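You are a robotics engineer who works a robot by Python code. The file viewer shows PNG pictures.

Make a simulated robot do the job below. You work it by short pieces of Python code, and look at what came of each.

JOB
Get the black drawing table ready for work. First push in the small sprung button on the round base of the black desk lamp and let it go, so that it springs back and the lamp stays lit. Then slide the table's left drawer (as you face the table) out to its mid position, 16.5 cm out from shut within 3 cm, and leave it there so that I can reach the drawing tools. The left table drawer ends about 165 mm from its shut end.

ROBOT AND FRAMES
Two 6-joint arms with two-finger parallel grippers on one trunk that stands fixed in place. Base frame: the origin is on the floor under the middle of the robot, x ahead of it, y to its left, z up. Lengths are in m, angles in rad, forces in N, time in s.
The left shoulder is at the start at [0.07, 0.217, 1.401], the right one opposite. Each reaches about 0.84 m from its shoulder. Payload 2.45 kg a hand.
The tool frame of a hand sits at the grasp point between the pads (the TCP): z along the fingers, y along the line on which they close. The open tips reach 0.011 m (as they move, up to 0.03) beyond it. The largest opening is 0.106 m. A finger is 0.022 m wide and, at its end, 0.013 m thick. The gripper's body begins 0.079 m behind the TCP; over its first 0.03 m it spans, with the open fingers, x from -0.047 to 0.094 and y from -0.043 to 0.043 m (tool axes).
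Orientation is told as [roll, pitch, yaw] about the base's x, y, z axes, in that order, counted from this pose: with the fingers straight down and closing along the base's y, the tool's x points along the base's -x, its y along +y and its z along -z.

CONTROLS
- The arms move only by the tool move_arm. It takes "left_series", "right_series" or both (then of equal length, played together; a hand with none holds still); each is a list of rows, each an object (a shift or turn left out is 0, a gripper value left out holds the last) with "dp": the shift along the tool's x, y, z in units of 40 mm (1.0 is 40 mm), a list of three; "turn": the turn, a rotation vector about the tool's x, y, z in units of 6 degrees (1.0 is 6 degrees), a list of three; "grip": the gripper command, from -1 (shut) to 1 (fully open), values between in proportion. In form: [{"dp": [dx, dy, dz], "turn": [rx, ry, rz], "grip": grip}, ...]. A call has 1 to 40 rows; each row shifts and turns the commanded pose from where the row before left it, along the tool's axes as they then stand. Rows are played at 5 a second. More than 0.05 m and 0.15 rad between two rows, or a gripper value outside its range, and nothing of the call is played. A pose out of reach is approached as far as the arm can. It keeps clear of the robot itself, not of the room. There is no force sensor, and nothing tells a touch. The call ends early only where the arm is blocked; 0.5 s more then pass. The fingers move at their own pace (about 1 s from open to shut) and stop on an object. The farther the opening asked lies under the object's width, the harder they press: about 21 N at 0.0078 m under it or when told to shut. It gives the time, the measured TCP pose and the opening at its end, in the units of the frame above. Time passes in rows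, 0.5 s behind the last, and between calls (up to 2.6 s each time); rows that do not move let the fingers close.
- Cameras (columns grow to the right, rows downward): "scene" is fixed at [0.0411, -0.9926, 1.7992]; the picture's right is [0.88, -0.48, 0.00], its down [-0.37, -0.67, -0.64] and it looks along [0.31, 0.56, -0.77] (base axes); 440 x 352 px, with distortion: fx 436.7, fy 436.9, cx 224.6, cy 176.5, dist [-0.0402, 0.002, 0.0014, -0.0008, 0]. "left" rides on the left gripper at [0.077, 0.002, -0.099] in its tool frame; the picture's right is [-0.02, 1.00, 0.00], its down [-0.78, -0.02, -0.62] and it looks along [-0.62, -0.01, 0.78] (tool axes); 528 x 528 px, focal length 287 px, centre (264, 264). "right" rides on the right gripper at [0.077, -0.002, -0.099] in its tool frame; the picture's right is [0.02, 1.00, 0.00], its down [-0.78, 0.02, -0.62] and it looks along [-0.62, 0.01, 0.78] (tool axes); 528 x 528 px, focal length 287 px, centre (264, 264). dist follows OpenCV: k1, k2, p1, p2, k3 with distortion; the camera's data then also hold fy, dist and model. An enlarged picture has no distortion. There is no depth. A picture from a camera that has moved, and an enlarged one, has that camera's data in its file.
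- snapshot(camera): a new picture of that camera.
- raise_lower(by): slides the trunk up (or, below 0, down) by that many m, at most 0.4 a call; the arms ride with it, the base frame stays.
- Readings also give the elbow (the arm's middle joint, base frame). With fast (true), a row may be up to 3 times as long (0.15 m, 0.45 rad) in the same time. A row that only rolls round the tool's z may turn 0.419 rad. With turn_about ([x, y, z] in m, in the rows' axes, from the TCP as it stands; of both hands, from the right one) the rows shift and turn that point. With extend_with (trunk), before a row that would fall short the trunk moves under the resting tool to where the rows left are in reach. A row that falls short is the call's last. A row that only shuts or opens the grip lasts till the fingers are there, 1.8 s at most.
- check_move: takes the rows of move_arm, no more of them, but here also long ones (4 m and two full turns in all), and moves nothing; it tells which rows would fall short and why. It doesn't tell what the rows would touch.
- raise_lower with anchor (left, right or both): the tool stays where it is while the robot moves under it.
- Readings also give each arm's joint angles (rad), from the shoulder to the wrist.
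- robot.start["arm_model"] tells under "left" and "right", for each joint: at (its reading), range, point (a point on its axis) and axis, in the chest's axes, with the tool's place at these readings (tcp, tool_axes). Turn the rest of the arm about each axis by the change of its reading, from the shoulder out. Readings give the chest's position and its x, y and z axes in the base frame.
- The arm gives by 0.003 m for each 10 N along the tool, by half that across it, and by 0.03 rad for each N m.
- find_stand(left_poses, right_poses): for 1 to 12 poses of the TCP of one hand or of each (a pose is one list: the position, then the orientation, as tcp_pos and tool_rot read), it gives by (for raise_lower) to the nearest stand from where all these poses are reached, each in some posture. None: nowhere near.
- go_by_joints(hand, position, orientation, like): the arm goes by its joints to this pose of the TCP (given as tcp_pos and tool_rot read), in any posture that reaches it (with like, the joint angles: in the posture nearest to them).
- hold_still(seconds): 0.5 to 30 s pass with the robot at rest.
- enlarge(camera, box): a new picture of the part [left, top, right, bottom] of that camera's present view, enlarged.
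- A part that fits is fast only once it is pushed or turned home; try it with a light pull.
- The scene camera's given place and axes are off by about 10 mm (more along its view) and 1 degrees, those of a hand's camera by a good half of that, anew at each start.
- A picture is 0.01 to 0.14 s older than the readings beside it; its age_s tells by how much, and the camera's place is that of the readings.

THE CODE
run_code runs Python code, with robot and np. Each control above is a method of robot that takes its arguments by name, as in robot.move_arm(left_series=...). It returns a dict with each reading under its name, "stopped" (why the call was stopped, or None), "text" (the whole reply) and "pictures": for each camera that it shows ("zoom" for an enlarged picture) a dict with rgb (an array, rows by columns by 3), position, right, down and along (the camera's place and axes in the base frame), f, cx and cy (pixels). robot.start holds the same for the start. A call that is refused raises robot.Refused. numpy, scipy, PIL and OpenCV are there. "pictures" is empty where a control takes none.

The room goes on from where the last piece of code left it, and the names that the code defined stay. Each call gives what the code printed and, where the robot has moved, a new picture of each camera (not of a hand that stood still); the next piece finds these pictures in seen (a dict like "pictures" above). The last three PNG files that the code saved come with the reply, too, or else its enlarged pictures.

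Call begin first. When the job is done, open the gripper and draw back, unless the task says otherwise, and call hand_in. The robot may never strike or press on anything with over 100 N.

Request:
begin()

```text
The code runs in /workdir/runs/start0.
time: 0.0
left_tcp_pos: [0.5316, 0.2153, 0.9607]
left_tool_rot: [0.001, 0.002, 0.0]
left_width: 0.1059
left_joint angles: [0.382, 0.002, 0.0, 1.414, 0.002, -1.794, 0.0]
left_elbow: [0.2088, 0.2195, 1.137]
right_tcp_pos: [0.3512, -0.4924, 0.9624]
right_tool_rot: [0.002, 0.001, 0.001]
right_width: 0.106
right_joint angles: [-0.543, 1.407, 0.0, 1.721, 1.319, -1.058, 0.169]
right_elbow: [0.0689, -0.5084, 1.3441]
trunk travel left (down, up): [-0.874, 0.066]
chest position: [0.0048, -0.0017, 1.4003]
chest axes: [[1.0, -0.0002, -0.0024], [0.0002, 1.0, 0.0013], [0.0024, -0.0013, 1.0]]
at 0 s; pictures: scene, right, left
```

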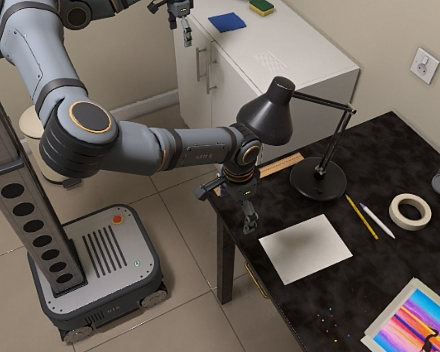

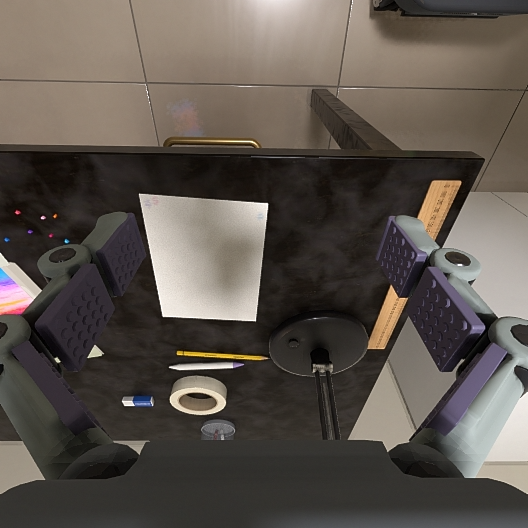

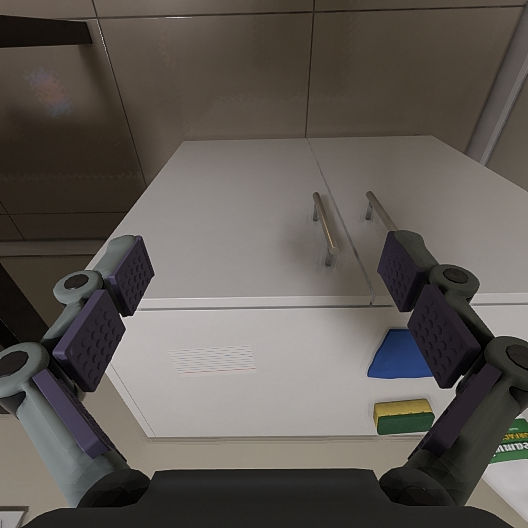

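```python
import numpy as np, json
from PIL import Image
print(robot.start.keys())
for k,p in robot.start['pictures'].items():
    print(k,{kk:v for kk,v in p.items() if kk!='rgb'})
print(robot.start['arm_model'])
r=robot.enlarge(camera='right',box=[250,290,390,430])
Image.fromarray(r['pictures']['zoom']['rgb']).save('a.png')
print({kk:v for kk,v in r['pictures']['zoom'].items() if kk!='rgb'})
r=robot.enlarge(camera='scene',box=[230,60,390,220])
Image.fromarray(r['pictures']['zoom']['rgb']).save('b.png')
r=robot.enlarge(camera='scene',box=[180,170,360,350])
Image.fromarray(r['pictures']['zoom']['rgb']).save('c.png')
```

```text
dict_keys(['stopped', 'text', 'time', 'left_tcp_pos', 'left_tool_rot', 'left_width', 'left_joint angles', 'left_elbow', 'right_tcp_pos', 'right_tool_rot', 'right_width', 'right_joint angles', 'right_elbow', 'trunk travel left (down, up)', 'chest position', 'chest axes', 'pictures', 'arm_model'])
scene {'position': array([ 0.0411, -0.9926,  1.7992]), 'right': array([ 0.8788, -0.4771,  0.    ]), 'down': array([-0.3655, -0.6731, -0.6429]), 'along': array([ 0.3068,  0.565 , -0.7659]), 'f': 436.7, 'cx': 224.6, 'cy': 176.5, 'fy': 436.9, 'dist': array([-0.0402,  0.002 ,  0.0014, -0.0008,  0.    ]), 'model': 'radial', 'age_s': 0.042}
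right {'position': array([ 0.2748, -0.4962,  1.0588]), 'right': array([-2.140e-02,  9.998e-01,  1.000e-04]), 'down': array([0.7854, 0.0168, 0.6188]), 'along': array([ 0.6186,  0.0135, -0.7856]), 'f': 287.3, 'cx': 264.0, 'cy': 264.0, 'age_s': 0.044}
left {'position': array([0.4553, 0.2183, 1.0604]), 'right': array([0.0205, 0.9998, 0.001 ]), 'down': array([ 0.7836, -0.0167,  0.621 ]), 'along': array([ 0.621 , -0.012 , -0.7837]), 'f': 287.3, 'cx': 264.0, 'cy': 264.0, 'age_s': 0.038}
{'left': {'at': [0.38223, 0.00087, 0.0, 1.41284, 0.00105, -1.79367, -0.00017], 'range': [[-1.15192, 2.96706], [-0.40143, 2.56563], [0.0, 0.0], [0.03491, 2.51327], [-2.86234, 2.86234], [-2.00713, 0.95993], [-3.00197, 3.00197]], 'point': [[0.0666, 0.1495, 0.0004], [0.0666, 0.2185, 0.0003], [0.1001, 0.2185, -0.0824], [0.2057, 0.2184, -0.2644], [0.3129, 0.2185, -0.2701], [0.5265, 0.2186, -0.2208], [0.5267, 0.2185, -0.2758]], 'axis': [[0.0, -1.0, 0.0013], [0.9269, 0.0005, 0.3753], [0.0, 0.0, 0.0], [0.0003, -1.0, 0.0005], [-0.9744, -0.0004, -0.2248], [0.0001, -1.0, 0.0015], [-0.0038, 0.0015, 1.0]], 'slides': [False, False, False, False, False, False, False], 'tcp': [0.5274, 0.2182, -0.4378], 'tool_axes': [[-1.0, 0.0001, -0.0038], [0.0001, 1.0, -0.0015], [0.0038, -0.0015, -1.0]]}, 'right': {'at': [-0.54245, 1.40621, 0.0, 1.72072, 1.32017, -1.05819, 0.17017], 'range': [[-1.15192, 2.96706], [-0.40143, 2.56563], [0.0, 0.0], [0.03491, 2.51327], [-2.86234, 2.86234], [-2.00713, 0.95993], [-3.00197, 3.00197]], 'point': [[0.0666, -0.1458, 0.0008], [0.0666, -0.2148, 0.0009], [0.0591, -0.3029, -0.0116], [0.0669, -0.5085, -0.0558], [0.157, -0.5222, -0.1124], [0.3457, -0.49, -0.2193], [0.3459, -0.4901, -0.2743]], 'axis': [[0.0, -1.0, 0.0013], [-0.8577, 0.0007, 0.5142], [0.0, 0.0, 0.0], [0.5073, -0.1628, 0.8463], [0.8606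, 0.1467, -0.4876], [0.1692, -0.9856, 0.0021], [0.0035, -0.0015, -1.0]], 'slides': [False, False, False, False, False, False, False], 'tcp': [0.3465, -0.4904, -0.4363], 'tool_axes': [[-1.0, 0.0001, -0.0035], [0.0001, 1.0, -0.0015], [0.0035, -0.0015, -1.0]]}}
{'position': array([ 0.2748, -0.4962,  1.0588]), 'right': array([-2.140e-02,  9.998e-01,  1.000e-04]), 'down': array([0.7854, 0.0168, 0.6188]), 'along': array([ 0.6186,  0.0135, -0.7856]), 'f': 1083.5, 'cx': 52.8, 'cy': -98.1, 'age_s': 0.044}
at 0 s; pictures: a.png, b.png, c.png
```

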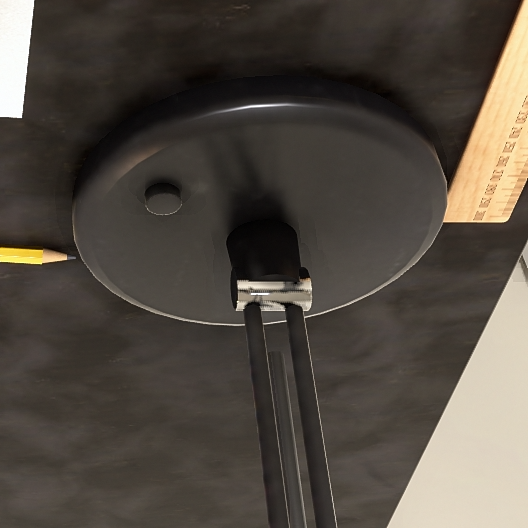

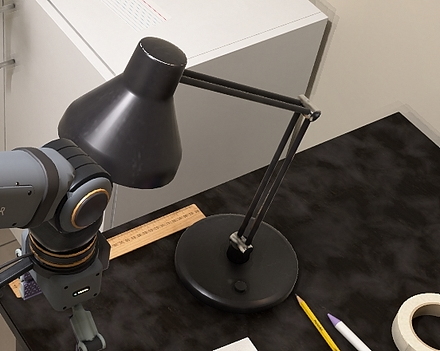

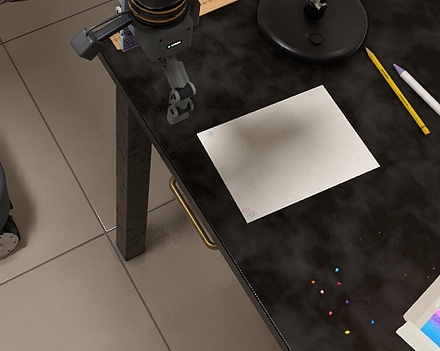

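```python
import cv2
from scipy.spatial.transform import Rotation as R
np.set_printoptions(precision=4,suppress=True)
def ray(p,u,v):
    if 'dist' in p and p.get('dist') is not None:
        K=np.array([[p['f'],0,p['cx']],[0,p.get('fy',p['f']),p['cy']],[0,0,1]])
        x,y=cv2.undistortPoints(np.array([[[u,v]]],float),K,np.array(p['dist']))[0,0]
    else:
        x,y=(u-p['cx'])/p['f'],(v-p['cy'])/p['f']
    d=p['along']+x*p['right']+y*p['down']
    return np.array(p['position']),d/np.linalg.norm(d)
def tri(*rs):
    A=np.zeros((3,3));b=np.zeros(3)
    for o,d in rs:
        M=np.eye(3)-np.outer(d,d);A+=M;b+=M@o
    x=np.linalg.solve(A,b)
    return x,[round(float(np.linalg.norm(np.cross(x-o,d))),4) for o,d in rs]
def onz(r,z):
    o,d=r; return o+d*(z-o[2])/d[2]
def proj(p,X):
    d=np.array(X)-p['position']; z=d@p['along']
    return np.array([p['cx']+p['f']*(d@p['right'])/z,p['cy']+p['f']*(d@p['down'])/z])
def zoom(cam,box,name=None):
    z=robot.enlarge(camera=cam,box=box)['pictures']['zoom']
    if name: Image.fromarray(z['rgb']).save(name)
    return z
S0=robot.start['pictures']['scene'];R0=robot.start['pictures']['right'];L0=robot.start['pictures']['left']
zr=zoom('right',[250,290,390,430]); zb=zoom('scene',[230,60,390,220]); zc=zoom('scene',[180,170,360,350])
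for z in (zb,zc): print(z['rgb'].shape,z['f'],z['cx'],z['cy'])
print('button',tri(ray(zr,163,199),ray(zb,240,285)))
print('pencil tip',tri(ray(zr,76,258),ray(zb,296,295)))
print('paper',tri(ray(R0,139,194),ray(zc,247,223)),tri(ray(R0,268,203),ray(zc,197,133)),tri(ray(R0,256,321),ray(zc,322,85)),tri(ray(R0,162,317),ray(zc,379,166)))
print('handle',tri(ray(R0,167,140),ray(zc,211,247)),tri(ray(R0,258,142),ray(zc,171,181)))
print('table corner',tri(ray(R0,484,159),ray(S0,202,184)))
print('ruler',tri(ray(zr,508,223),ray(zb,194,204)))
print('hinge',tri(ray(zr,272,295),ray(zb,240,242)))
```

```text
(351, 440, 3) 948.4 32.5 255.7
(351, 440, 3) 843.8 130.9 12.6
button (array([ 0.6669, -0.4325,  0.778 ]), [0.011, 0.011])
pencil tip (array([ 0.7389, -0.4692,  0.7575]), [0.0082, 0.0082])
paper (array([ 0.411 , -0.6261,  0.7733]), [0.0028, 0.0028]) (array([ 0.4146, -0.4877,  0.79  ]), [0.0069, 0.0069]) (array([ 0.6333, -0.4959,  0.7613]), [0.0088, 0.0088]) (array([ 0.619 , -0.6426,  0.7659]), [0.0059, 0.0059])
handle (array([ 0.3731, -0.6075,  0.7059]), [0.0021, 0.0021]) (array([ 0.3699, -0.5011,  0.7217]), [0.0032, 0.0032])
table corner (array([ 0.6268,  0.3501, -0.0272]), [0.0171, 0.0171])
ruler (array([ 0.7268, -0.2523,  0.7416]), [0.0104, 0.0104])
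hinge (array([ 0.7008, -0.3836,  0.8005]), [0.0103, 0.0103])
at 0 s; pictures: 005_zoom.png, 006_zoom.png, 007_zoom.png
```

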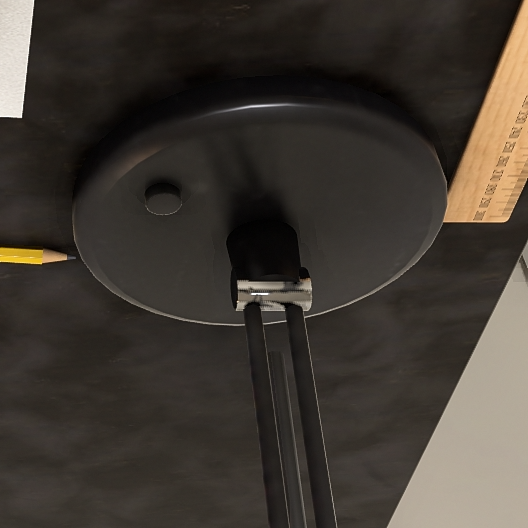

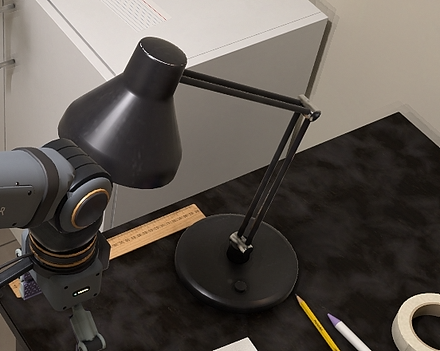

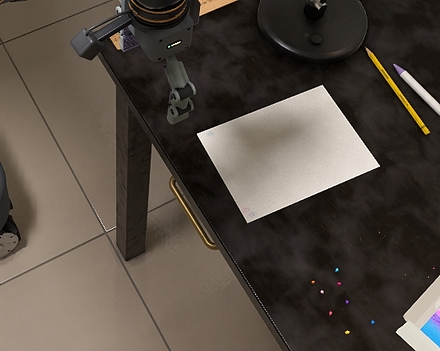

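```python
def ony(r,y):
    o,d=r; return o+d*(y-o[1])/d[1]
for n,px in dict(top=(163,48),elbow=(311,108),armhead=(183,76),rimL=(60,130),rimR=(180,160),rimB=(140,187),hinge=(240,242)).items():
    print(n,[ony(ray(zb,*px),y) for y in (-0.36,-0.40)])
D0=np.diag([-1.,1,-1])
def Rm(rpy): return R.from_euler('xyz',rpy).as_matrix()@D0
def rpy(M): return R.from_matrix(M@D0).as_euler('xyz')
last=dict(robot.start)
def upd(r):
    for k,v in r.items():
        if k not in('pictures',): last[k]=v
    return r
def pose(h): return np.array(last[h+'_tcp_pos']),Rm(last[h+'_tool_rot'])
def rows_to(p0,M0,p1,M1,step=0.03,astep=0.1,grip=None,n=None):
    rv=R.from_matrix(M0.T@M1).as_rotvec()
    if n is None: n=max(1,int(np.ceil(max(np.linalg.norm(p1-p0)/step,np.linalg.norm(rv)/astep))))
    rows=[];M=M0.copy()
    for i in range(n):
        row={'dp':list(map(float,M.T@(p1-p0)/n/0.04)),'turn':list(map(float,rv/n/np.radians(6)))}
        if grip is not None: row['grip']=grip
        rows.append(row); M=M@R.from_rotvec(rv/n).as_matrix()
    return rows
def show(h):
    print(h,'t',last['time'],'pos',last[h+'_tcp_pos'],'rot',last[h+'_tool_rot'],'w',last[h+'_width'],'elbow',last[h+'_elbow'],'q',last[h+'_joint angles'],'chest',last['chest position'],'stopped',last['stopped'])
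def plan(h,wps,step=0.03,astep=0.1,grip=None):
    p,M=pose(h);rows=[]
    for p1,M1 in wps:
        p1=p if p1 is None else np.array(p1,float)
        M1=M if M1 is None else (np.array(M1) if np.ndim(M1)==2 else Rm(M1))
        rows+=rows_to(p,M,p1,M1,step,astep,grip); p,M=p1,M1
    return rows
def check(h,wps,**k):
    r=robot.check_move(**{h+'_series':plan(h,wps,**k)}); print(r['text']); return r
def go(h,wps,**k):
    rows=plan(h,wps,**k)
    for i in range(0,len(rows),40):
        r=upd(robot.move_arm(**{h+'_series':rows[i:i+40]}))
        if r['stopped']: print(r['text']); break
    show(h); return r
check('right',[([0.33,-0.58,0.98],[0,-0.5,0.3])])
check('left',[([0.45,0.10,1.10],None),([0.45,0.05,1.10],[0,-0.5,-1.4])])
```

```text
top [array([ 0.5378, -0.36  ,  1.1878]), array([ 0.5063, -0.4   ,  1.2264])]
elbow [array([ 0.7836, -0.36  ,  1.0041]), array([ 0.7367, -0.4   ,  1.0544])]
armhead [array([ 0.5698, -0.36  ,  1.1386]), array([ 0.5364, -0.4   ,  1.1804])]
rimL [array([ 0.4172, -0.36  ,  1.1268]), array([ 0.3934, -0.4   ,  1.1693])]
rimR [array([ 0.585 , -0.36  ,  1.0055]), array([ 0.5506, -0.4   ,  1.0557])]
rimB [array([ 0.5304, -0.36  ,  0.9861]), array([ 0.4994, -0.4   ,  1.0376])]
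hinge [array([ 0.7194, -0.36  ,  0.7816]), array([ 0.6766, -0.4   ,  0.8459])]
right hand would fall short: row 1, 2, 3, 4, 5, 6 (row 1: the arm can't take that pose from this posture; short by 0.013 m and 0.087 rad; the last pose is in reach with the trunk moved by -0.55 m; with extend_with the robot looks for a place from which the rows are in reach)
left hand would fall short: row 4, 5, 6, 7, 8, 9, 10 (row 4: the arm would meet the robot's body; short by 0.028 m and 0.0 rad; no clear posture reaches the last pose from here; it does with the tool turned by [-0.262, -0.052, 0.0] rad about the base axes; with extend_with the robot looks for a place from which the rows are in reach)
at 0 s; pictures: scene
```

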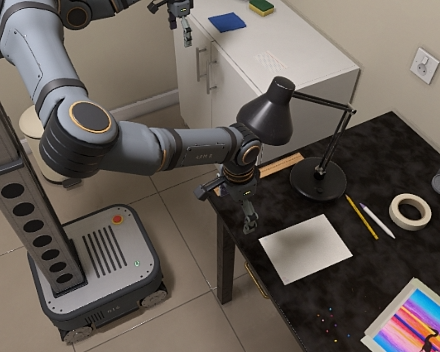

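```python
from scipy.optimize import least_squares
AM=robot.start['arm_model']
def fk(h,q,chest):
    m=AM[h];Rr=np.eye(3);t=np.zeros(3);pts=[]
    for i in range(7):
        p=np.array(m['point'][i]);a=np.array(m['axis'][i])
        pts.append(Rr@p+t)
        if i==2: continue
        Ri=R.from_rotvec(a/np.linalg.norm(a)*(q[i]-m['at'][i])).as_matrix()
        t=t+Rr@(p-Ri@p);Rr=Rr@Ri
    tcp=Rr@np.array(m['tcp'])+t
    M=Rr@np.array(m['tool_axes']).T
    C=np.array(robot.start['chest axes']).T
    return C@tcp+chest,C@M,np.array([C@p+chest for p in pts])
CH0=np.array(robot.start['chest position'])
for h in('left','right'): print(fk(h,last[h+'_joint angles'],CH0))
idx=[0,1,3,4,5,6]
def ik(h,p,M,q0,chest):
    rg=np.array(AM[h]['range'])[idx]
    def f(x):
        q=np.zeros(7);q[idx]=x
        pp,MM,_=fk(h,q,chest)
        return np.r_[pp-p,0.3*R.from_matrix(MM.T@M).as_rotvec()]
    s=least_squares(f,np.clip(np.array(q0)[idx],rg[:,0]+1e-3,rg[:,1]-1e-3),bounds=(rg[:,0],rg[:,1]),max_nfev=60)
    q=np.zeros(7);q[idx]=s.x
    return q,np.linalg.norm(s.fun)
for p,o in [([0.45,0.12,1.05],[0,-0.5,-1.2]),([0.5,0.10,1.1],[0,-0.6,-1.2]),([0.5,0.10,1.1],[0,-0.7,-1.0]),([0.55,0.12,1.1],[0,-0.7,-1.2])]:
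    print(p,o,ik('left',np.array(p),Rm(o),last['left_joint angles'],CH0))
    check('left',[(p,o)])
```

```text
(array([0.5312, 0.2174, 0.9618]), array([[-1.    , -0.0001,  0.002 ],
       [-0.0001,  1.    , -0.0001],
       [-0.002 , -0.0001, -1.    ]]), array([[0.0714, 0.1478, 1.4007],
       [0.0714, 0.2168, 1.4007],
       [0.1047, 0.217 , 1.3179],
       [0.2098, 0.2173, 1.1357],
       [0.317 , 0.2175, 1.1298],
       [0.5307, 0.2175, 1.1788],
       [0.5308, 0.2175, 1.1238]]))
(array([ 0.3501, -0.4919,  0.9626]), array([[-1.    , -0.0021,  0.001 ],
       [-0.0021,  1.    , -0.0017],
       [-0.001 , -0.0017, -1.    ]]), array([[ 0.0714, -0.1475,  1.4008],
       [ 0.0714, -0.2165,  1.4008],
       [ 0.0638, -0.3046,  1.3882],
       [ 0.0716, -0.5102,  1.3439],
       [ 0.1615, -0.5238,  1.287 ],
       [ 0.3499, -0.4914,  1.1796],
       [ 0.3499, -0.4915,  1.1246]]))
[0.45, 0.12, 1.05] [0, -0.5, -1.2] (array([ 0.0574,  0.0016,  0.    ,  2.0352,  0.4868, -1.8613, -1.0028]), np.float64(5.8620790309637956e-12))
every row is in reach
[0.5, 0.1, 1.1] [0, -0.6, -1.2] (array([ 0.2501, -0.0116,  0.    ,  1.9267,  0.5727, -1.8796, -0.9367]), np.float64(2.167691505172347e-10))
every row is in reach
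[0.5, 0.1, 1.1] [0, -0.7, -1.0] (array([ 0.135 ,  0.0052,  0.    ,  2.0304,  0.5842, -1.71  , -0.7789]), np.float64(3.5383171515157264e-08))
every row is in reach
[0.55, 0.12, 1.1] [0, -0.7, -1.2] (array([ 0.3606,  0.1207,  0.    ,  1.7192,  0.7766, -1.7287, -0.9577]), np.float64(9.394375344228092e-09))
every row is in reach
at 0 s; pictures: scene
```

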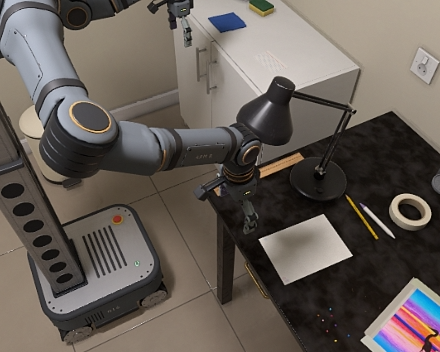

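```python
r=go('left',[([0.52,0.20,1.05],None),([0.5,0.10,1.1],[0,-0.6,-1.2])])
```

```text
left t 1.9 pos [0.5227, 0.2023, 1.0347] rot [0.003, -0.003, 0.0] w 0.1059 elbow [0.2145, 0.205, 1.1403] q [0.41, -0.04, 0.0, 1.609, -0.044, -2.014, -0.003] chest [0.0048, -0.0019, 1.4003] stopped None
at 2 s; pictures: scene, left
```

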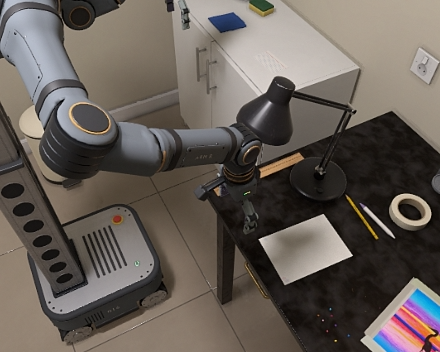

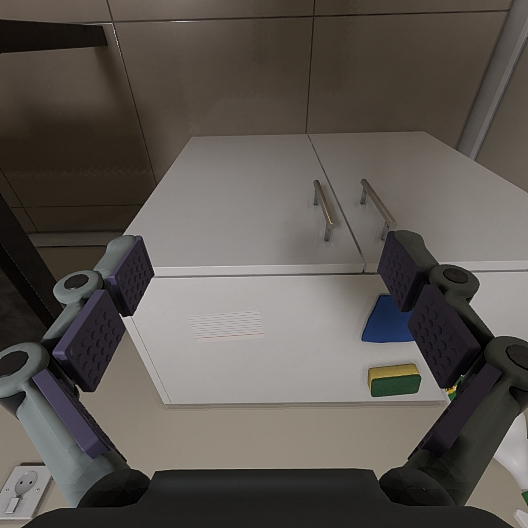

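```python
print(r['text'])
check('left',[([0.52,0.20,1.035],[0,-0.3,0]),([0.5,0.10,1.1],[0,-0.6,-1.2])])
r=go('left',[([0.52,0.20,1.035],[0,-0.3,0]),([0.5,0.10,1.1],[0,-0.6,-1.2])])
print(r['text'])
```

```text
time: 1.9
left_tcp_pos: [0.5227, 0.2023, 1.0347]
left_tool_rot: [0.003, -0.003, 0.0]
left_width: 0.1059
left_joint angles: [0.41, -0.04, 0.0, 1.609, -0.044, -2.014, -0.003]
left_elbow: [0.2145, 0.205, 1.1403]
left hand out of reach, approached as far as the arm can: row 4 (row 4: joint 5 at its end (1 is at the shoulder); short by 0.017 m and 0.0 rad)
right_tcp_pos: [0.3515, -0.4924, 0.9624]
right_tool_rot: [0.002, 0.003, 0.001]
right_width: 0.106
right_joint angles: [-0.536, 1.398, 0.0, 1.719, 1.316, -1.066, 0.168]
right_elbow: [0.0678, -0.5102, 1.3439]
left joints allow a turn about the tool's z of: [2.967, -2.967]
trunk travel left (down, up): [-0.874, 0.066]
chest position: [0.0048, -0.0019, 1.4003]
chest axes: [[1.0, 0.0, -0.0024], [0.0, 1.0, 0.0014], [0.0024, -0.0014, 1.0]]
every row is in reach
left t 5.6 pos [0.5008, 0.1029, 1.1008] rot [-0.003, -0.602, -1.197] w 0.1059 elbow [0.1705, 0.2191, 1.1189] q [0.25, 0.016, 0.0, 1.932, 0.606, -1.874, -0.923] chest [0.0047, -0.0018, 1.4003] stopped None
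time: 5.6
left_tcp_pos: [0.5008, 0.1029, 1.1008]
left_tool_rot: [-0.003, -0.602, -1.197]
left_width: 0.1059
left_joint angles: [0.25, 0.016, 0.0, 1.932, 0.606, -1.874, -0.923]
left_elbow: [0.1705, 0.2191, 1.1189]
right_tcp_pos: [0.3515, -0.4923, 0.9625]
right_tool_rot: [0.002, 0.003, 0.001]
right_width: 0.106
right_joint angles: [-0.534, 1.396, 0.0, 1.719, 1.314, -1.068, 0.168]
right_elbow: [0.0678, -0.5102, 1.3439]
left joints allow a turn about the tool's z of: [1.92, -3.84]
trunk travel left (down, up): [-0.874, 0.066]
chest position: [0.0047, -0.0018, 1.4003]
chest axes: [[1.0, 0.0, -0.0024], [0.0, 1.0, 0.0014], [0.0024, -0.0014, 1.0]]
at 6 s; pictures: scene, left
```

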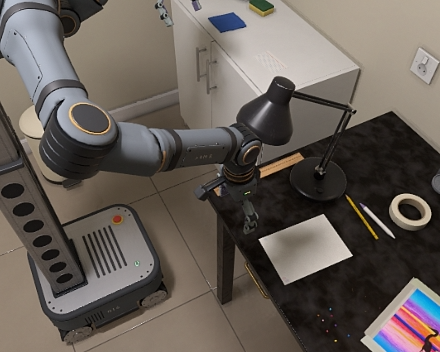

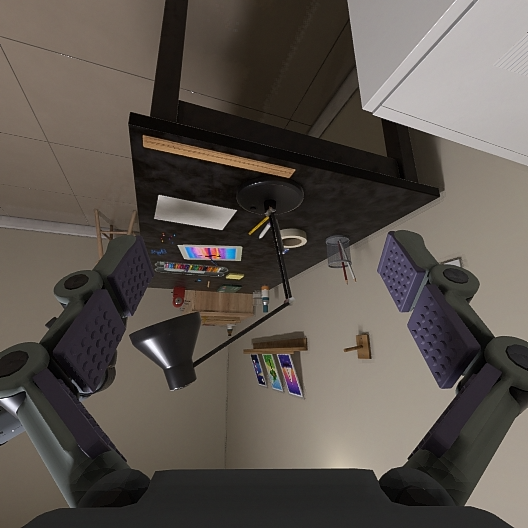

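```python
L1=seen['left'];print({k:v for k,v in L1.items() if k!='rgb'})
zl=zoom('left',[100,160,340,400],'a.png')
zl2=zoom('left',[225,160,315,250],'b.png')
```

```text
{'position': array([0.4584, 0.2156, 1.138 ]), 'right': array([0.9378, 0.3469, 0.0109]), 'down': array([ 0.0913, -0.2768,  0.9566]), 'along': array([ 0.335 , -0.896 , -0.2913]), 'f': 287.3, 'cx': 264.0, 'cy': 264.0, 'age_s': 0.044}
at 6 s; pictures: a.png, b.png
```

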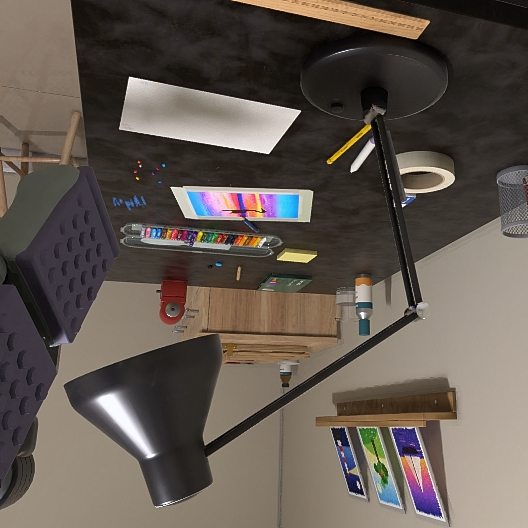

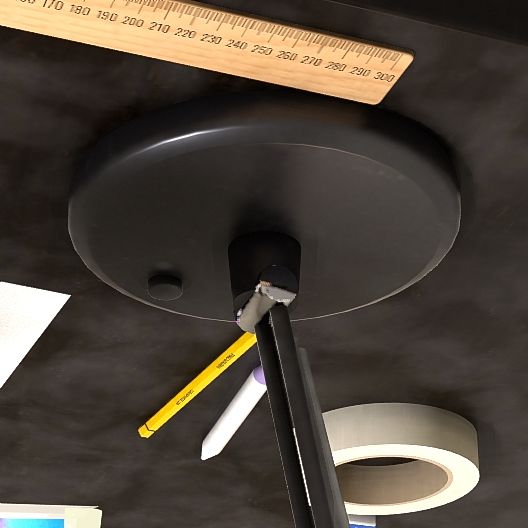

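```python
print('button RL',tri(ray(zr,163,199),ray(zl2,165,291)),'all',tri(ray(zr,163,199),ray(zl2,165,291),ray(zb,240,285)), 'LS',tri(ray(zl2,165,291),ray(zb,240,285)))
print('paper',tri(ray(R0,139,194),ray(zl,119,129)),tri(ray(R0,268,203),ray(zl,129,77)),tri(ray(R0,256,321),ray(zl,301,110)),tri(ray(R0,162,317),ray(zl,269,153)))
print('corner',tri(ray(R0,484,159),ray(L1,129,124)))
print('head top',tri(ray(zl,178,499),ray(zb,163,48)))
print('elbow',tri(ray(zl,417,312),ray(zb,311,108)))
print('armhead',tri(ray(zl,206,451),ray(zb,183,76)))
print('hinge',tri(ray(zl2,266,303),ray(zr,272,295)))
for y in(-0.36,-0.38): print('rim',ony(ray(zl,64,386),y),ony(ray(zl,220,335),y))
```

```text
button RL (array([ 0.6718, -0.4407,  0.7712]), [0.0052, 0.0052]) all (array([ 0.6693, -0.4323,  0.7781]), [0.012, 0.0034, 0.0101]) LS (array([ 0.67  , -0.425 ,  0.7848]), [0.0007, 0.0007])
paper (array([ 0.4227, -0.6386,  0.7488]), [0.0032, 0.0032]) (array([ 0.432 , -0.4892,  0.7489]), [0.0042, 0.0042]) (array([ 0.6438, -0.5023,  0.7481]), [0.0038, 0.0038]) (array([ 0.6361, -0.6547,  0.7474]), [0.0025, 0.0025])
corner (array([ 0.3769, -0.2579,  0.7459]), [0.0046, 0.0046])
head top (array([ 0.5176, -0.3813,  1.2035]), [0.0058, 0.0058])
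elbow (array([ 0.75  , -0.3866,  1.0322]), [0.0056, 0.0056])
armhead (array([ 0.5402, -0.3909,  1.166 ]), [0.0061, 0.0061])
hinge (array([ 0.7024, -0.3922,  0.7967]), [0.0041, 0.0041])
rim [ 0.4162 -0.36    1.1081] [ 0.5382 -0.36    1.0629]
rim [ 0.4148 -0.38    1.1071] [ 0.541  -0.38    1.0603]
at 6 s; pictures: none, as the robot has not moved
```

```python
cb=tri(ray(L0,148,437),ray(S0,359,69));print('cab back',cb)
for z in (0.8,0.85,0.9): print(z,onz(ray(L1,364,110),z),onz(ray(L0,372,305),z),onz(ray(L0,148,437),z))
print('sponge',tri(ray(L0,403,420),ray(S0,261,4)), 'cloth',tri(ray(L0,367,377),ray(S0,221,32)))
# lamp point cloud
c=np.array([0.478,-0.385,1.085]);top=np.array([0.518,-0.383,1.203]);ax=(top-c)/np.linalg.norm(top-c)
e1=np.cross(ax,[0,1,0]);e1/=np.linalg.norm(e1);e2=np.cross(ax,e1)
LP=[]
for s,rr in[(0,.07),(.02,.066),(.05,.05),(.08,.03),(.125,.026)]:
    for a in np.linspace(0,2*np.pi,24,endpoint=False): LP.append(c+ax*s+rr*(np.cos(a)*e1+np.sin(a)*e2))
HEAD=np.array(LP)
ARM=np.r_[np.linspace([0.702,-0.39,0.78],[0.75,-0.387,1.032],20),np.linspace([0.75,-0.387,1.032],[0.54,-0.388,1.166],20)]
def segd(P,a,b):
    t=np.clip((P-a)@(b-a)/((b-a)@(b-a)),0,1); return np.min(np.linalg.norm(P-(a+t[:,None]*(b-a)),axis=1))
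def clear(q,chest,P):
    p,M,pts=fk('right',q,chest)
    return np.array([segd(P,pts[3],pts[4])-0.065,segd(P,pts[4],pts[5])-0.05,segd(P,pts[5],p-0.1*M[:,2])-0.05,segd(P,p-0.115*M[:,2]+0.075*M[:,0]-0.03*M[:,1],p-0.115*M[:,2]+0.075*M[:,0]+0.03*M[:,1])-0.03])
B=np.array([0.671,-0.437,0.776])
for dz in(-0.2,-0.3,-0.4):
  for tilt in(25,32,40):
    for az in(20,40,60):
        M=Rm([0,-np.radians(tilt),np.radians(az)]);ch=CH0+[0,0,dz]
        q,e=ik('right',B-0.03*M[:,2],M,[0.6,0.6,0,0.8,0.5,-1,0],ch)
        if e<1e-3: print(dz,tilt,az,q.round(2),clear(q,ch,HEAD).round(3),fk('right',q,ch)[2][3].round(2))
```

```text
cab back (array([ 1.1292, -0.0441,  0.8096]), [0.0041, 0.0041])
0.8 [ 0.7171 -0.0492  0.8   ] [0.7329 0.3538 0.8   ] [ 1.1439 -0.052   0.8   ]
0.85 [ 0.6788 -0.01    0.85  ] [0.6796 0.3278 0.85  ] [ 1.0116 -0.0001  0.85  ]
0.9 [0.6406 0.0292 0.9   ] [0.6263 0.3018 0.9   ] [0.8794 0.0518 0.9   ]
sponge (array([1.0131, 0.4687, 0.8404]), [0.0163, 0.0163]) cloth (array([0.7389, 0.3197, 0.8916]), [0.0054, 0.0054])
-0.2 25 20 [ 0.75  0.48  0.    0.76  0.64 -1.24 -0.74] [0.052 0.023 0.042 0.163] [ 0.27 -0.35  1.03]
-0.2 32 20 [ 0.63  0.53  0.    0.88  0.79 -1.15 -0.76] [0.079 0.042 0.049 0.18 ] [ 0.25 -0.37  1.01]
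-0.2 32 40 [ 1.05  0.51  0.    0.19  0.83 -1.16 -1.42] [0.003 0.019 0.079 0.193] [ 0.31 -0.36  1.1 ]
-0.2 40 20 [ 0.51  0.57  0.    0.96  0.97 -1.02 -0.81] [0.107 0.066 0.069 0.201] [ 0.22 -0.38  1.  ]
-0.2 40 40 [ 0.99  0.55  0.    0.2   1.04 -1.15 -1.53] [0.023 0.038 0.099 0.214] [ 0.3  -0.37  1.09]
-0.3 25 20 [ 0.78  0.54  0.    1.    0.65 -1.49 -0.62] [0.106 0.036 0.042 0.163] [ 0.27 -0.37  0.94]
-0.3 25 40 [ 0.96  0.54  0.    0.71  0.69 -1.52 -1.08] [0.077 0.041 0.069 0.176] [ 0.3  -0.37  0.98]
-0.3 32 20 [ 0.66  0.61  0.    1.12  0.8  -1.38 -0.6 ] [0.129 0.049 0.049 0.18 ] [ 0.24 -0.39  0.93]
-0.3 32 40 [ 0.87  0.59  0.    0.78  0.87 -1.47 -1.1 ] [0.096 0.061 0.079 0.193] [ 0.28 -0.38  0.96]
-0.3 40 20 [ 0.53  0.67  0.    1.2   0.97 -1.22 -0.61] [0.154 0.069 0.069 0.201] [ 0.21 -0.4   0.91]
-0.3 40 40 [ 0.78  0.64  0.    0.82  1.07 -1.39 -1.14] [0.118 0.087 0.099 0.214] [ 0.26 -0.39  0.95]
-0.4 25 20 [ 0.93  0.57  0.    1.07  0.63 -1.69 -0.56] [0.144 0.041 0.042 0.163] [ 0.29 -0.38  0.87]
-0.4 25 40 [ 1.09  0.56  0.    0.8   0.66 -1.72 -1.  ] [0.118 0.054 0.069 0.176] [ 0.31 -0.37  0.91]
-0.4 32 20 [ 0.81  0.64  0.    1.2   0.79 -1.58 -0.52] [0.165 0.049 0.049 0.18 ] [ 0.26 -0.39  0.86]
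-0.4 32 40 [ 0.99  0.62  0.    0.89  0.85 -1.66 -0.98] [0.137 0.073 0.079 0.193] [ 0.29 -0.39  0.89]
-0.4 40 20 [ 0.66  0.73  0.    1.3   0.97 -1.41 -0.49] [0.19  0.069 0.069 0.201] [ 0.23 -0.42  0.84]
-0.4 40 40 [ 0.88  0.69  0.    0.96  1.06 -1.56 -0.99] [0.161 0.096 0.099 0.214] [ 0.27 -0.41  0.88]
at 6 s; pictures: none, as the robot has not moved
```

```python
def sim(h,wps,dz=0,q=None,start=None,verbose=True,step=0.03):
    ch=np.array(last['chest position'])+[0,0,dz]
    p,M=pose(h) if start is None else start
    q=np.array(last[h+'_joint angles']) if q is None else q
    for p1,M1 in wps:
        p1=p if p1 is None else np.array(p1,float)
        M1=M if M1 is None else (np.array(M1) if np.ndim(M1)==2 else Rm(M1))
        rv=R.from_matrix(M.T@M1).as_rotvec()
        n=max(1,int(np.ceil(max(np.linalg.norm(p1-p)/step,np.linalg.norm(rv)/0.1))))
        for i in range(1,n+1):
            pp=p+(p1-p)*i/n;MM=M@R.from_rotvec(rv*i/n).as_matrix()
            q,e=ik(h,pp,MM,q,ch)
            if verbose: print(pp.round(3),q.round(2),round(e,4),(clear(q,ch,HEAD).round(3) if h=='right' else ''),'elb',fk(h,q,ch)[2][3].round(2))
        p,M=p1,M1
    return q,(p,M)
W=[([0.37,-0.53,0.95],None),([0.51,-0.56,0.95],[0,-np.radians(25),np.radians(25)])]
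q,st=sim('right',W)
check('right',W)
for dz in(-0.12,-0.18,-0.24,-0.3):
    ch=CH0+[0,0,dz];q,e=ik('right',st[0]+[0,0,-0.07],st[1],q,ch);print(dz,q.round(2),e,clear(q,ch,HEAD),fk('right',q,ch)[2][3].round(2))
```

```text
[ 0.361 -0.511  0.956] [-0.37  1.22  0.    1.61  1.21 -1.22  0.04] 0.0 [0.252 0.075 0.054 0.122] elb [ 0.06 -0.5   1.3 ]
[ 0.37 -0.53  0.95] [-0.26  1.13  0.    1.51  1.15 -1.29 -0.06] 0.0 [0.239 0.08  0.063 0.124] elb [ 0.07 -0.49  1.27]
[ 0.39  -0.534  0.95 ] [-0.2   1.09  0.    1.46  1.14 -1.26 -0.17] 0.0 [0.231 0.082 0.061 0.122] elb [ 0.07 -0.48  1.26]
[ 0.41  -0.539  0.95 ] [-0.14  1.05  0.    1.4   1.13 -1.24 -0.29] 0.0 [0.221 0.085 0.061 0.12 ] elb [ 0.08 -0.47  1.25]
[ 0.43  -0.543  0.95 ] [-0.07  1.01  0.    1.34  1.13 -1.22 -0.41] 0.0 [0.211 0.088 0.063 0.12 ] elb [ 0.09 -0.47  1.24]
[ 0.45  -0.547  0.95 ] [ 0.    0.97  0.    1.26  1.14 -1.2  -0.55] 0.0 [0.199 0.092 0.064 0.121] elb [ 0.1  -0.46  1.23]
[ 0.47  -0.551  0.95 ] [ 0.08  0.92  0.    1.17  1.15 -1.18 -0.69] 0.0 [0.186 0.097 0.068 0.123] elb [ 0.12 -0.45  1.22]
[ 0.49  -0.556  0.95 ] [ 0.18  0.88  0.    1.06  1.16 -1.17 -0.84] 0.0 [0.17  0.103 0.074 0.127] elb [ 0.13 -0.45  1.22]
[ 0.51 -0.56  0.95] [ 0.28  0.84  0.    0.93  1.18 -1.16 -1.01] 0.0 [0.153 0.106 0.08  0.132] elb [ 0.15 -0.44  1.22]
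every row is in reach
-0.12 [ 0.22  0.94  0.    1.09  1.25 -1.21 -0.89] 5.313594548881604e-14 [0.155  0.099  0.0985 0.1725] [ 0.14 -0.46  1.12]
-0.18 [ 0.19  1.07  0.    1.23  1.35 -1.27 -0.78] 5.176083534263247e-13 [0.1698 0.1005 0.0985 0.1725] [ 0.13 -0.48  1.09]
-0.24 [ 0.19  1.2   0.    1.31  1.44 -1.32 -0.71] 2.1996947633828324e-13 [0.1805 0.1008 0.0985 0.1725] [ 0.12 -0.49  1.06]
-0.3 [ 0.26  1.28  0.    1.34  1.49 -1.41 -0.65] 1.1363879747634888e-12 [0.1874 0.1008 0.0985 0.1725] [ 0.12 -0.5   1.02]
at 6 s; pictures: scene
```

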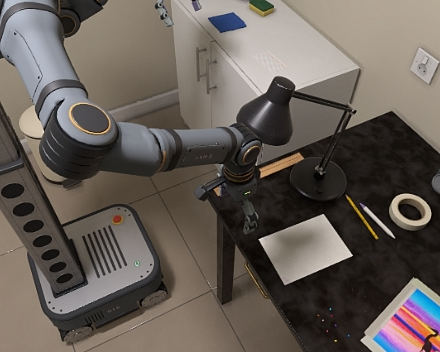

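```python
upd(robot.move_arm(right_series=[{'grip':-1}]))
W=[([0.36,-0.555,0.94],None),([0.51,-0.57,0.94],[0,-np.radians(25),np.radians(25)])]
check('right',W)
r=go('right',W,step=0.02,astep=0.07)
L2=robot.snapshot(camera='left')['pictures']['left'];Image.fromarray(L2['rgb']).save('a.png')
```

```text
every row is in reach
right t 11.0 pos [0.5094, -0.5723, 0.9396] rot [-0.001, -0.435, 0.437] w 0.0002 elbow [0.1599, -0.4352, 1.2202] q [0.316, 0.829, 0.0, 0.859, 1.178, -1.145, -1.066] chest [0.0048, -0.0019, 1.4003] stopped None
at 11 s; pictures: scene, right, a.png
```

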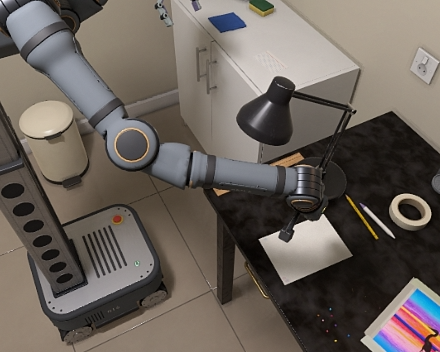

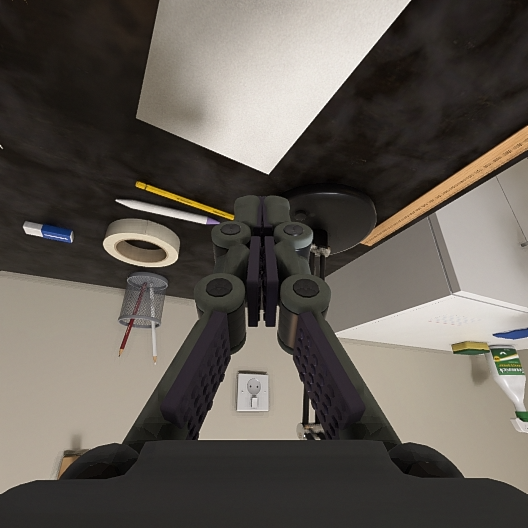

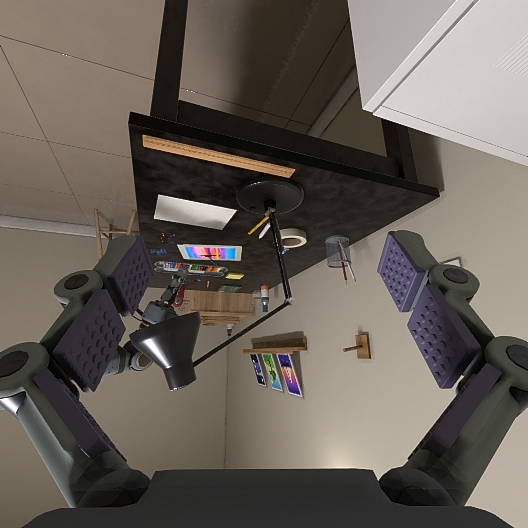

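```python
R1=seen['right']
r=upd(robot.raise_lower(by=-0.06));show('right')
r=upd(robot.raise_lower(by=-0.24,anchor='right'));show('right');show('left');print(r['text'])
```

```text
right t 12.4 pos [0.5088, -0.571, 0.8807] rot [-0.001, -0.435, 0.437] w 0.0002 elbow [0.1594, -0.4361, 1.1598] q [0.311, 0.831, 0.0, 0.864, 1.18, -1.145, -1.065] chest [0.0038, -0.0018, 1.3414] stopped None
right t 16.8 pos [0.5093, -0.5711, 0.8811] rot [-0.001, -0.435, 0.437] w 0.0002 elbow [0.1224, -0.5048, 1.0312] q [0.272, 1.281, 0.0, 1.314, 1.494, -1.419, -0.682] chest [0.0027, -0.0009, 1.1024] stopped None
left t 16.8 pos [0.4991, 0.1034, 0.7987] rot [-0.005, -0.605, -1.193] w 0.1059 elbow [0.1714, 0.2225, 0.8233] q [0.244, 0.016, 0.0, 1.932, 0.606, -1.869, -0.925] chest [0.0027, -0.0009, 1.1024] stopped None
time: 16.8
left_tcp_pos: [0.4991, 0.1034, 0.7987]
left_tool_rot: [-0.005, -0.605, -1.193]
left_width: 0.1059
left_joint angles: [0.244, 0.016, 0.0, 1.932, 0.606, -1.869, -0.925]
left_elbow: [0.1714, 0.2225, 0.8233]
right_tcp_pos: [0.5093, -0.5711, 0.8811]
right_tool_rot: [-0.001, -0.435, 0.437]
right_width: 0.0002
right_joint angles: [0.272, 1.281, 0.0, 1.314, 1.494, -1.419, -0.682]
right_elbow: [0.1224, -0.5048, 1.0312]
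trunk travel left (down, up): [-0.574, 0.366]
chest position: [0.0027, -0.0009, 1.1024]
chest axes: [[1.0, 0.0, -0.0024], [0.0, 1.0, 0.0016], [0.0024, -0.0016, 1.0]]
at 17 s; pictures: scene, right, left
```

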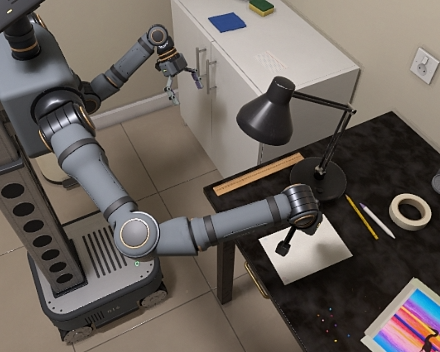

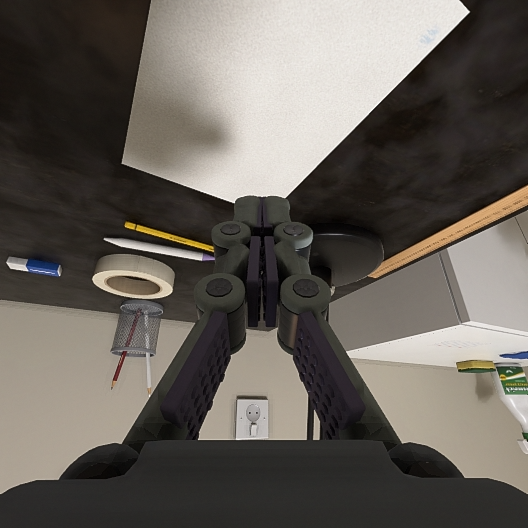

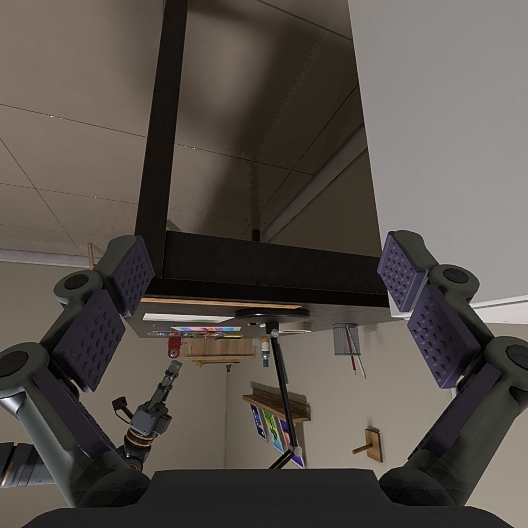

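```python
R2=seen['right'];L3=seen['left']
for w in ([([0.53,-0.10,0.83],[0,-0.6,-1.2])],[([0.55,-0.03,0.83],[0,-0.6,-1.25])]):
    check('left',w)
MP=Rm([0,-np.radians(30),np.radians(32)])
W=[(B-0.03*MP[:,2]+[-0.02,-0.02,0.05],MP),(B-0.03*MP[:,2]+[0,0,0.03],MP),(B-0.03*MP[:,2]+[0,0,-0.01],MP)]
sim('right',W);check('right',W)
```

```text
left hand would fall short: row 2, 3, 4, 5, 6, 7 (row 2: the arm would meet the robot's body; short by 0.02 m and 0.0 rad; the last pose is in reach with the trunk moved by -0.5 m; with extend_with the robot looks for a place from which the rows are in reach)
left hand would fall short: row 2, 3, 4, 5 (row 2: the arm would meet the robot's body; short by 0.011 m and 0.0 rad; no clear posture reaches the last pose from here; it does with the tool turned by [-0.14, 0.419, -0.297] rad about the base axes; with extend_with the robot looks for a place from which the rows are in reach)
[ 0.531 -0.553  0.876] [ 0.44  1.11  0.    1.26  1.31 -1.52 -0.71] 0.0 [0.166 0.093 0.092 0.167] elb [ 0.15 -0.48  1.  ]
[ 0.552 -0.536  0.871] [ 0.53  1.    0.    1.23  1.2  -1.56 -0.73] 0.0 [0.148 0.077 0.077 0.157] elb [ 0.18 -0.47  0.98]
[ 0.574 -0.518  0.867] [ 0.6   0.91  0.    1.2   1.11 -1.58 -0.75] 0.0 [0.131 0.06  0.064 0.15 ] elb [ 0.2  -0.45  0.97]
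[ 0.595 -0.5    0.862] [ 0.67  0.82  0.    1.15  1.02 -1.58 -0.78] 0.0 [0.116 0.047 0.053 0.144] elb [ 0.22 -0.43  0.96]
[ 0.617 -0.483  0.857] [ 0.73  0.75  0.    1.09  0.95 -1.58 -0.81] 0.0 [0.102 0.036 0.046 0.141] elb [ 0.24 -0.42  0.96]
[ 0.638 -0.465  0.852] [ 0.8   0.67  0.    1.02  0.88 -1.56 -0.85] 0.0 [0.09  0.028 0.041 0.141] elb [ 0.26 -0.4   0.96]
[ 0.648 -0.455  0.842] [ 0.81  0.63  0.    0.98  0.85 -1.53 -0.85] 0.0 [0.089 0.028 0.042 0.146] elb [ 0.26 -0.39  0.96]
[ 0.658 -0.445  0.832] [ 0.83  0.59  0.    0.94  0.81 -1.51 -0.86] 0.0 [0.089 0.03  0.044 0.153] elb [ 0.27 -0.38  0.96]
[ 0.658 -0.445  0.812] [ 0.81  0.59  0.    0.91  0.81 -1.47 -0.89] 0.0 [0.099 0.045 0.056 0.172] elb [ 0.27 -0.38  0.95]
[ 0.658 -0.445  0.792] [ 0.8   0.58  0.    0.88  0.81 -1.42 -0.91] 0.0 [0.108 0.061 0.07  0.192] elb [ 0.27 -0.38  0.95]
every row is in reach
at 17 s; pictures: scene
```

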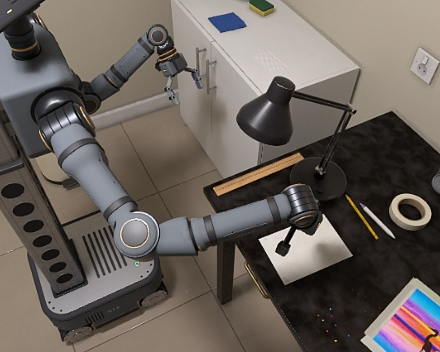

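```python
z1=zoom('left',[130,320,218,408],'a.png')
z2=zoom('right',[218,180,306,268],'b.png')
z3=zoom('left',[228,285,316,373],'c.png')
p,M=pose('right')
for d in(0,0.01,0.02,0.03):
    print(d,[proj(z1,p+M@[x,0,d]).round(0) for x in(-0.011,0.011)],[proj(z2,p+M@[x,0,d]).round(0) for x in(-0.011,0.011)])
print(proj(z3,B))
MP=Rm([0,-np.radians(35),np.radians(40)])
W=[([0.56,-0.55,0.84],MP),(B-0.03*MP[:,2]+[-0.02,-0.02,0.03],MP),(B-0.03*MP[:,2]+[0,0,0.02],MP),(B-0.03*MP[:,2]+[0,0,-0.01],MP)]
sim('right',W);
```

```text
0 [array([282., 315.]), array([237., 291.])] [array([264., 618.]), array([269., 378.])]
0.01 [array([294., 291.]), array([249., 268.])] [array([265., 534.]), array([270., 301.])]
0.02 [array([305., 268.]), array([260., 245.])] [array([266., 460.]), array([271., 232.])]
0.03 [array([317., 245.]), array([272., 222.])] [array([266., 393.]), array([271., 171.])]
[146.599  233.6996]
[ 0.522 -0.566  0.871] [ 0.39  1.15  0.    1.22  1.4  -1.48 -0.8 ] 0.0 [0.179 0.115 0.114 0.188] elb [ 0.14 -0.49  1.  ]
[ 0.535 -0.561  0.861] [ 0.46  1.08  0.    1.14  1.37 -1.49 -0.92] 0.0 [0.172 0.12  0.12  0.198] elb [ 0.16 -0.48  0.99]
[ 0.547 -0.555  0.85 ] [ 0.53  1.01  0.    1.05  1.34 -1.51 -1.03] 0.0 [0.164 0.124 0.128 0.209] elb [ 0.18 -0.47  0.98]
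[ 0.56 -0.55  0.84] [ 0.61  0.95  0.    0.95  1.31 -1.52 -1.16] 0.0 [0.155 0.128 0.138 0.221] elb [ 0.19 -0.46  0.98]
[ 0.579 -0.53   0.838] [ 0.66  0.88  0.    0.95  1.23 -1.52 -1.13] 0.0 [0.14  0.109 0.12  0.207] elb [ 0.21 -0.45  0.97]
[ 0.599 -0.509  0.835] [ 0.7   0.82  0.    0.94  1.16 -1.52 -1.11] 0.0 [0.126 0.091 0.102 0.196] elb [ 0.22 -0.43  0.97]
[ 0.618 -0.489  0.833] [ 0.75  0.75  0.    0.92  1.08 -1.52 -1.09] 0.0 [0.113 0.075 0.088 0.186] elb [ 0.24 -0.42  0.96]
[ 0.638 -0.468  0.831] [ 0.8   0.69  0.    0.88  1.01 -1.5  -1.08] 0.0 [0.101 0.061 0.076 0.18 ] elb [ 0.26 -0.4   0.96]
[ 0.648 -0.458  0.826] [ 0.83  0.65  0.    0.85  0.97 -1.49 -1.08] 0.0 [0.097 0.058 0.074 0.18 ] elb [ 0.26 -0.4   0.96]
[ 0.658 -0.448  0.821] [ 0.86  0.62  0.    0.81  0.94 -1.47 -1.09] 0.0 [0.093 0.055 0.073 0.182] elb [ 0.27 -0.39  0.97]
[ 0.658 -0.448  0.806] [ 0.85  0.61  0.    0.78  0.94 -1.44 -1.12] 0.0 [0.099 0.066 0.083 0.196] elb [ 0.27 -0.39  0.96]
[ 0.658 -0.448  0.791] [ 0.85  0.6   0.    0.75  0.94 -1.41 -1.14] 0.0 [0.105 0.076 0.093 0.21 ] elb [ 0.27 -0.38  0.96]
at 17 s; pictures: a.png, b.png, c.png
```

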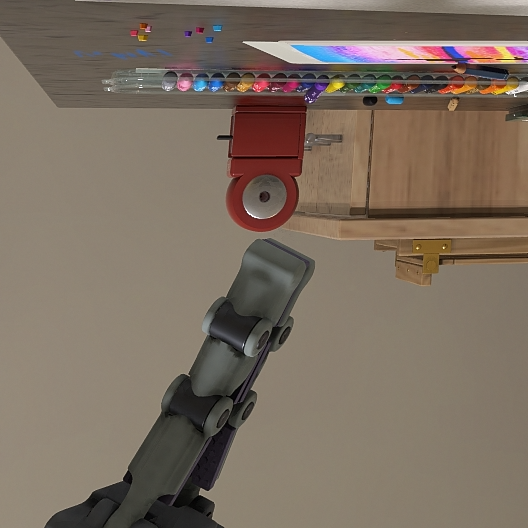

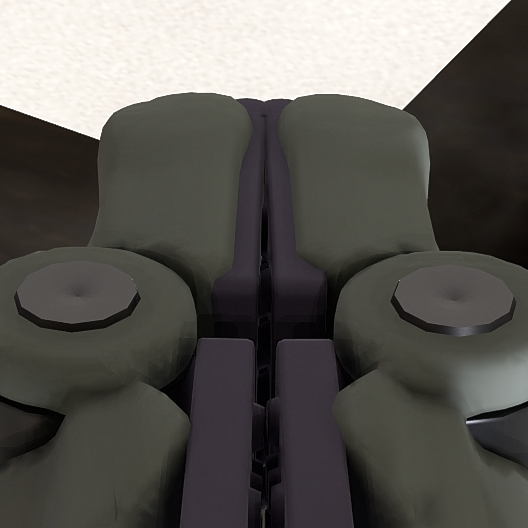

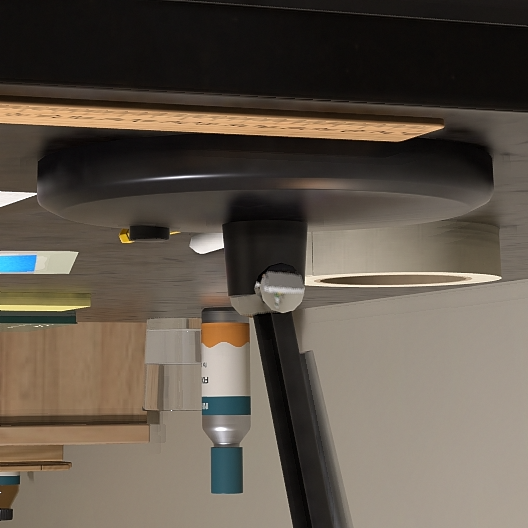

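```python
zL3=z3
TIP=np.array([0.008,0,0.021])
W=[([0.56,-0.55,0.84],MP),(B-MP@TIP+[-0.025,-0.02,0.03],MP)]
r=go('right',W,step=0.015,astep=0.05)
z1=zoom('left',[205,285,293,373],'a.png')
z2=zoom('right',[190,120,340,270],'b.png')
```

```text
right t 20.4 pos [0.6428, -0.4589, 0.8278] rot [0.002, -0.61, 0.696] w 0.0002 elbow [0.253, -0.3996, 0.9564] q [0.777, 0.679, 0.0, 0.934, 1.014, -1.501, -1.044] chest [0.0042, -0.0027, 1.1027] stopped None
at 20 s; pictures: scene, right, a.png, b.png
```

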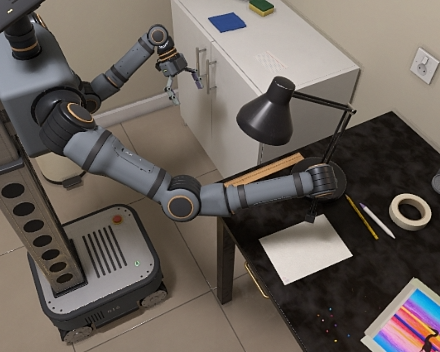

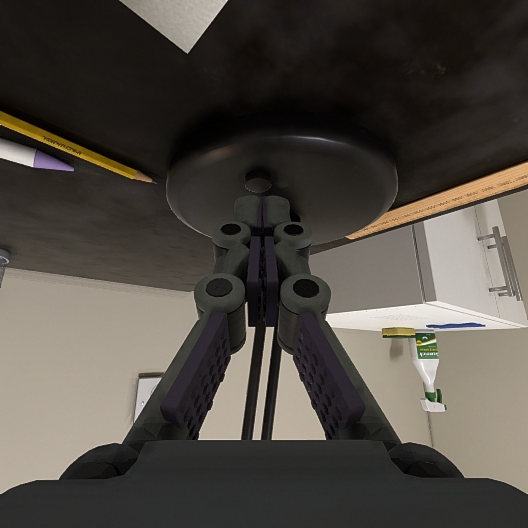

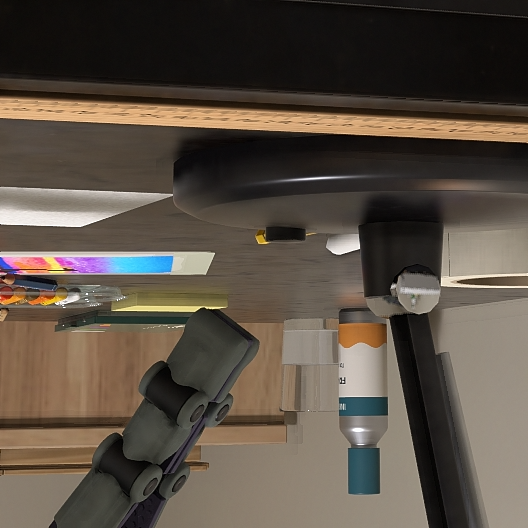

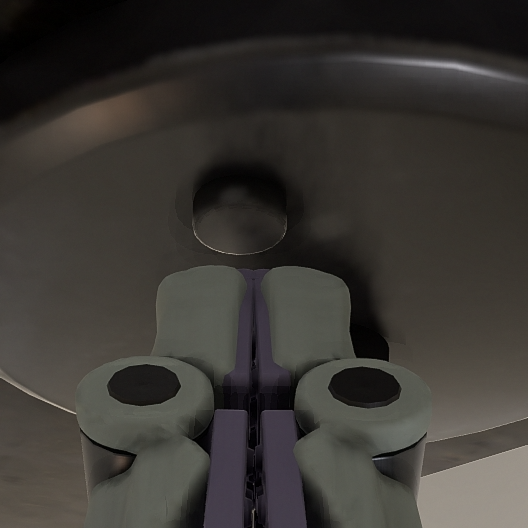

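```python
bt=tri(ray(z1,286,238),ray(z2,240,230));ft=tri(ray(z1,211,309),ray(z2,254,268))
p,M=pose('right')
print(bt,ft,bt[0]-ft[0],M.T@(ft[0]-p))
# use left camera for height and fore-aft, right camera for the sideways offset
def meas(zl_,pl,zr_,pr):
    o,d=ray(zl_,*pl);o2,d2=ray(zr_,*pr)
    n=np.cross(d2,zr_['down']);n/=np.linalg.norm(n)
    return o+d*((o2-o)@n)/(d@n)
b2=meas(z1,(286,238),z2,(240,230));f2=meas(z1,(211,309),z2,(254,268));print(b2,f2,b2-f2,M.T@(f2-p))
r=go('right',[(p+(b2-f2)+[0,0,0.011],MP)],step=0.008)
z1=zoom('left',[205,285,293,373],'a.png')
z2=zoom('right',[190,120,340,270],'b.png')
```

```text
(array([ 0.6714, -0.4425,  0.7734]), [0.0043, 0.0043]) (array([ 0.646 , -0.4607,  0.7992]), [0.005, 0.005]) [ 0.0253  0.0183 -0.0259] [ 0.0153 -0.0035  0.0242]
[ 0.673  -0.4395  0.7771] [ 0.6479 -0.4573  0.8035] [ 0.0251  0.0178 -0.0265] [ 0.0099 -0.0021  0.0227]
right t 21.9 pos [0.6675, -0.4425, 0.8122] rot [0.002, -0.613, 0.696] w 0.0002 elbow [0.2755, -0.3839, 0.9626] q [0.859, 0.595, 0.0, 0.806, 0.923, -1.454, -1.086] chest [0.0041, -0.0028, 1.1027] stopped None
at 22 s; pictures: scene, right, a.png, b.png
```

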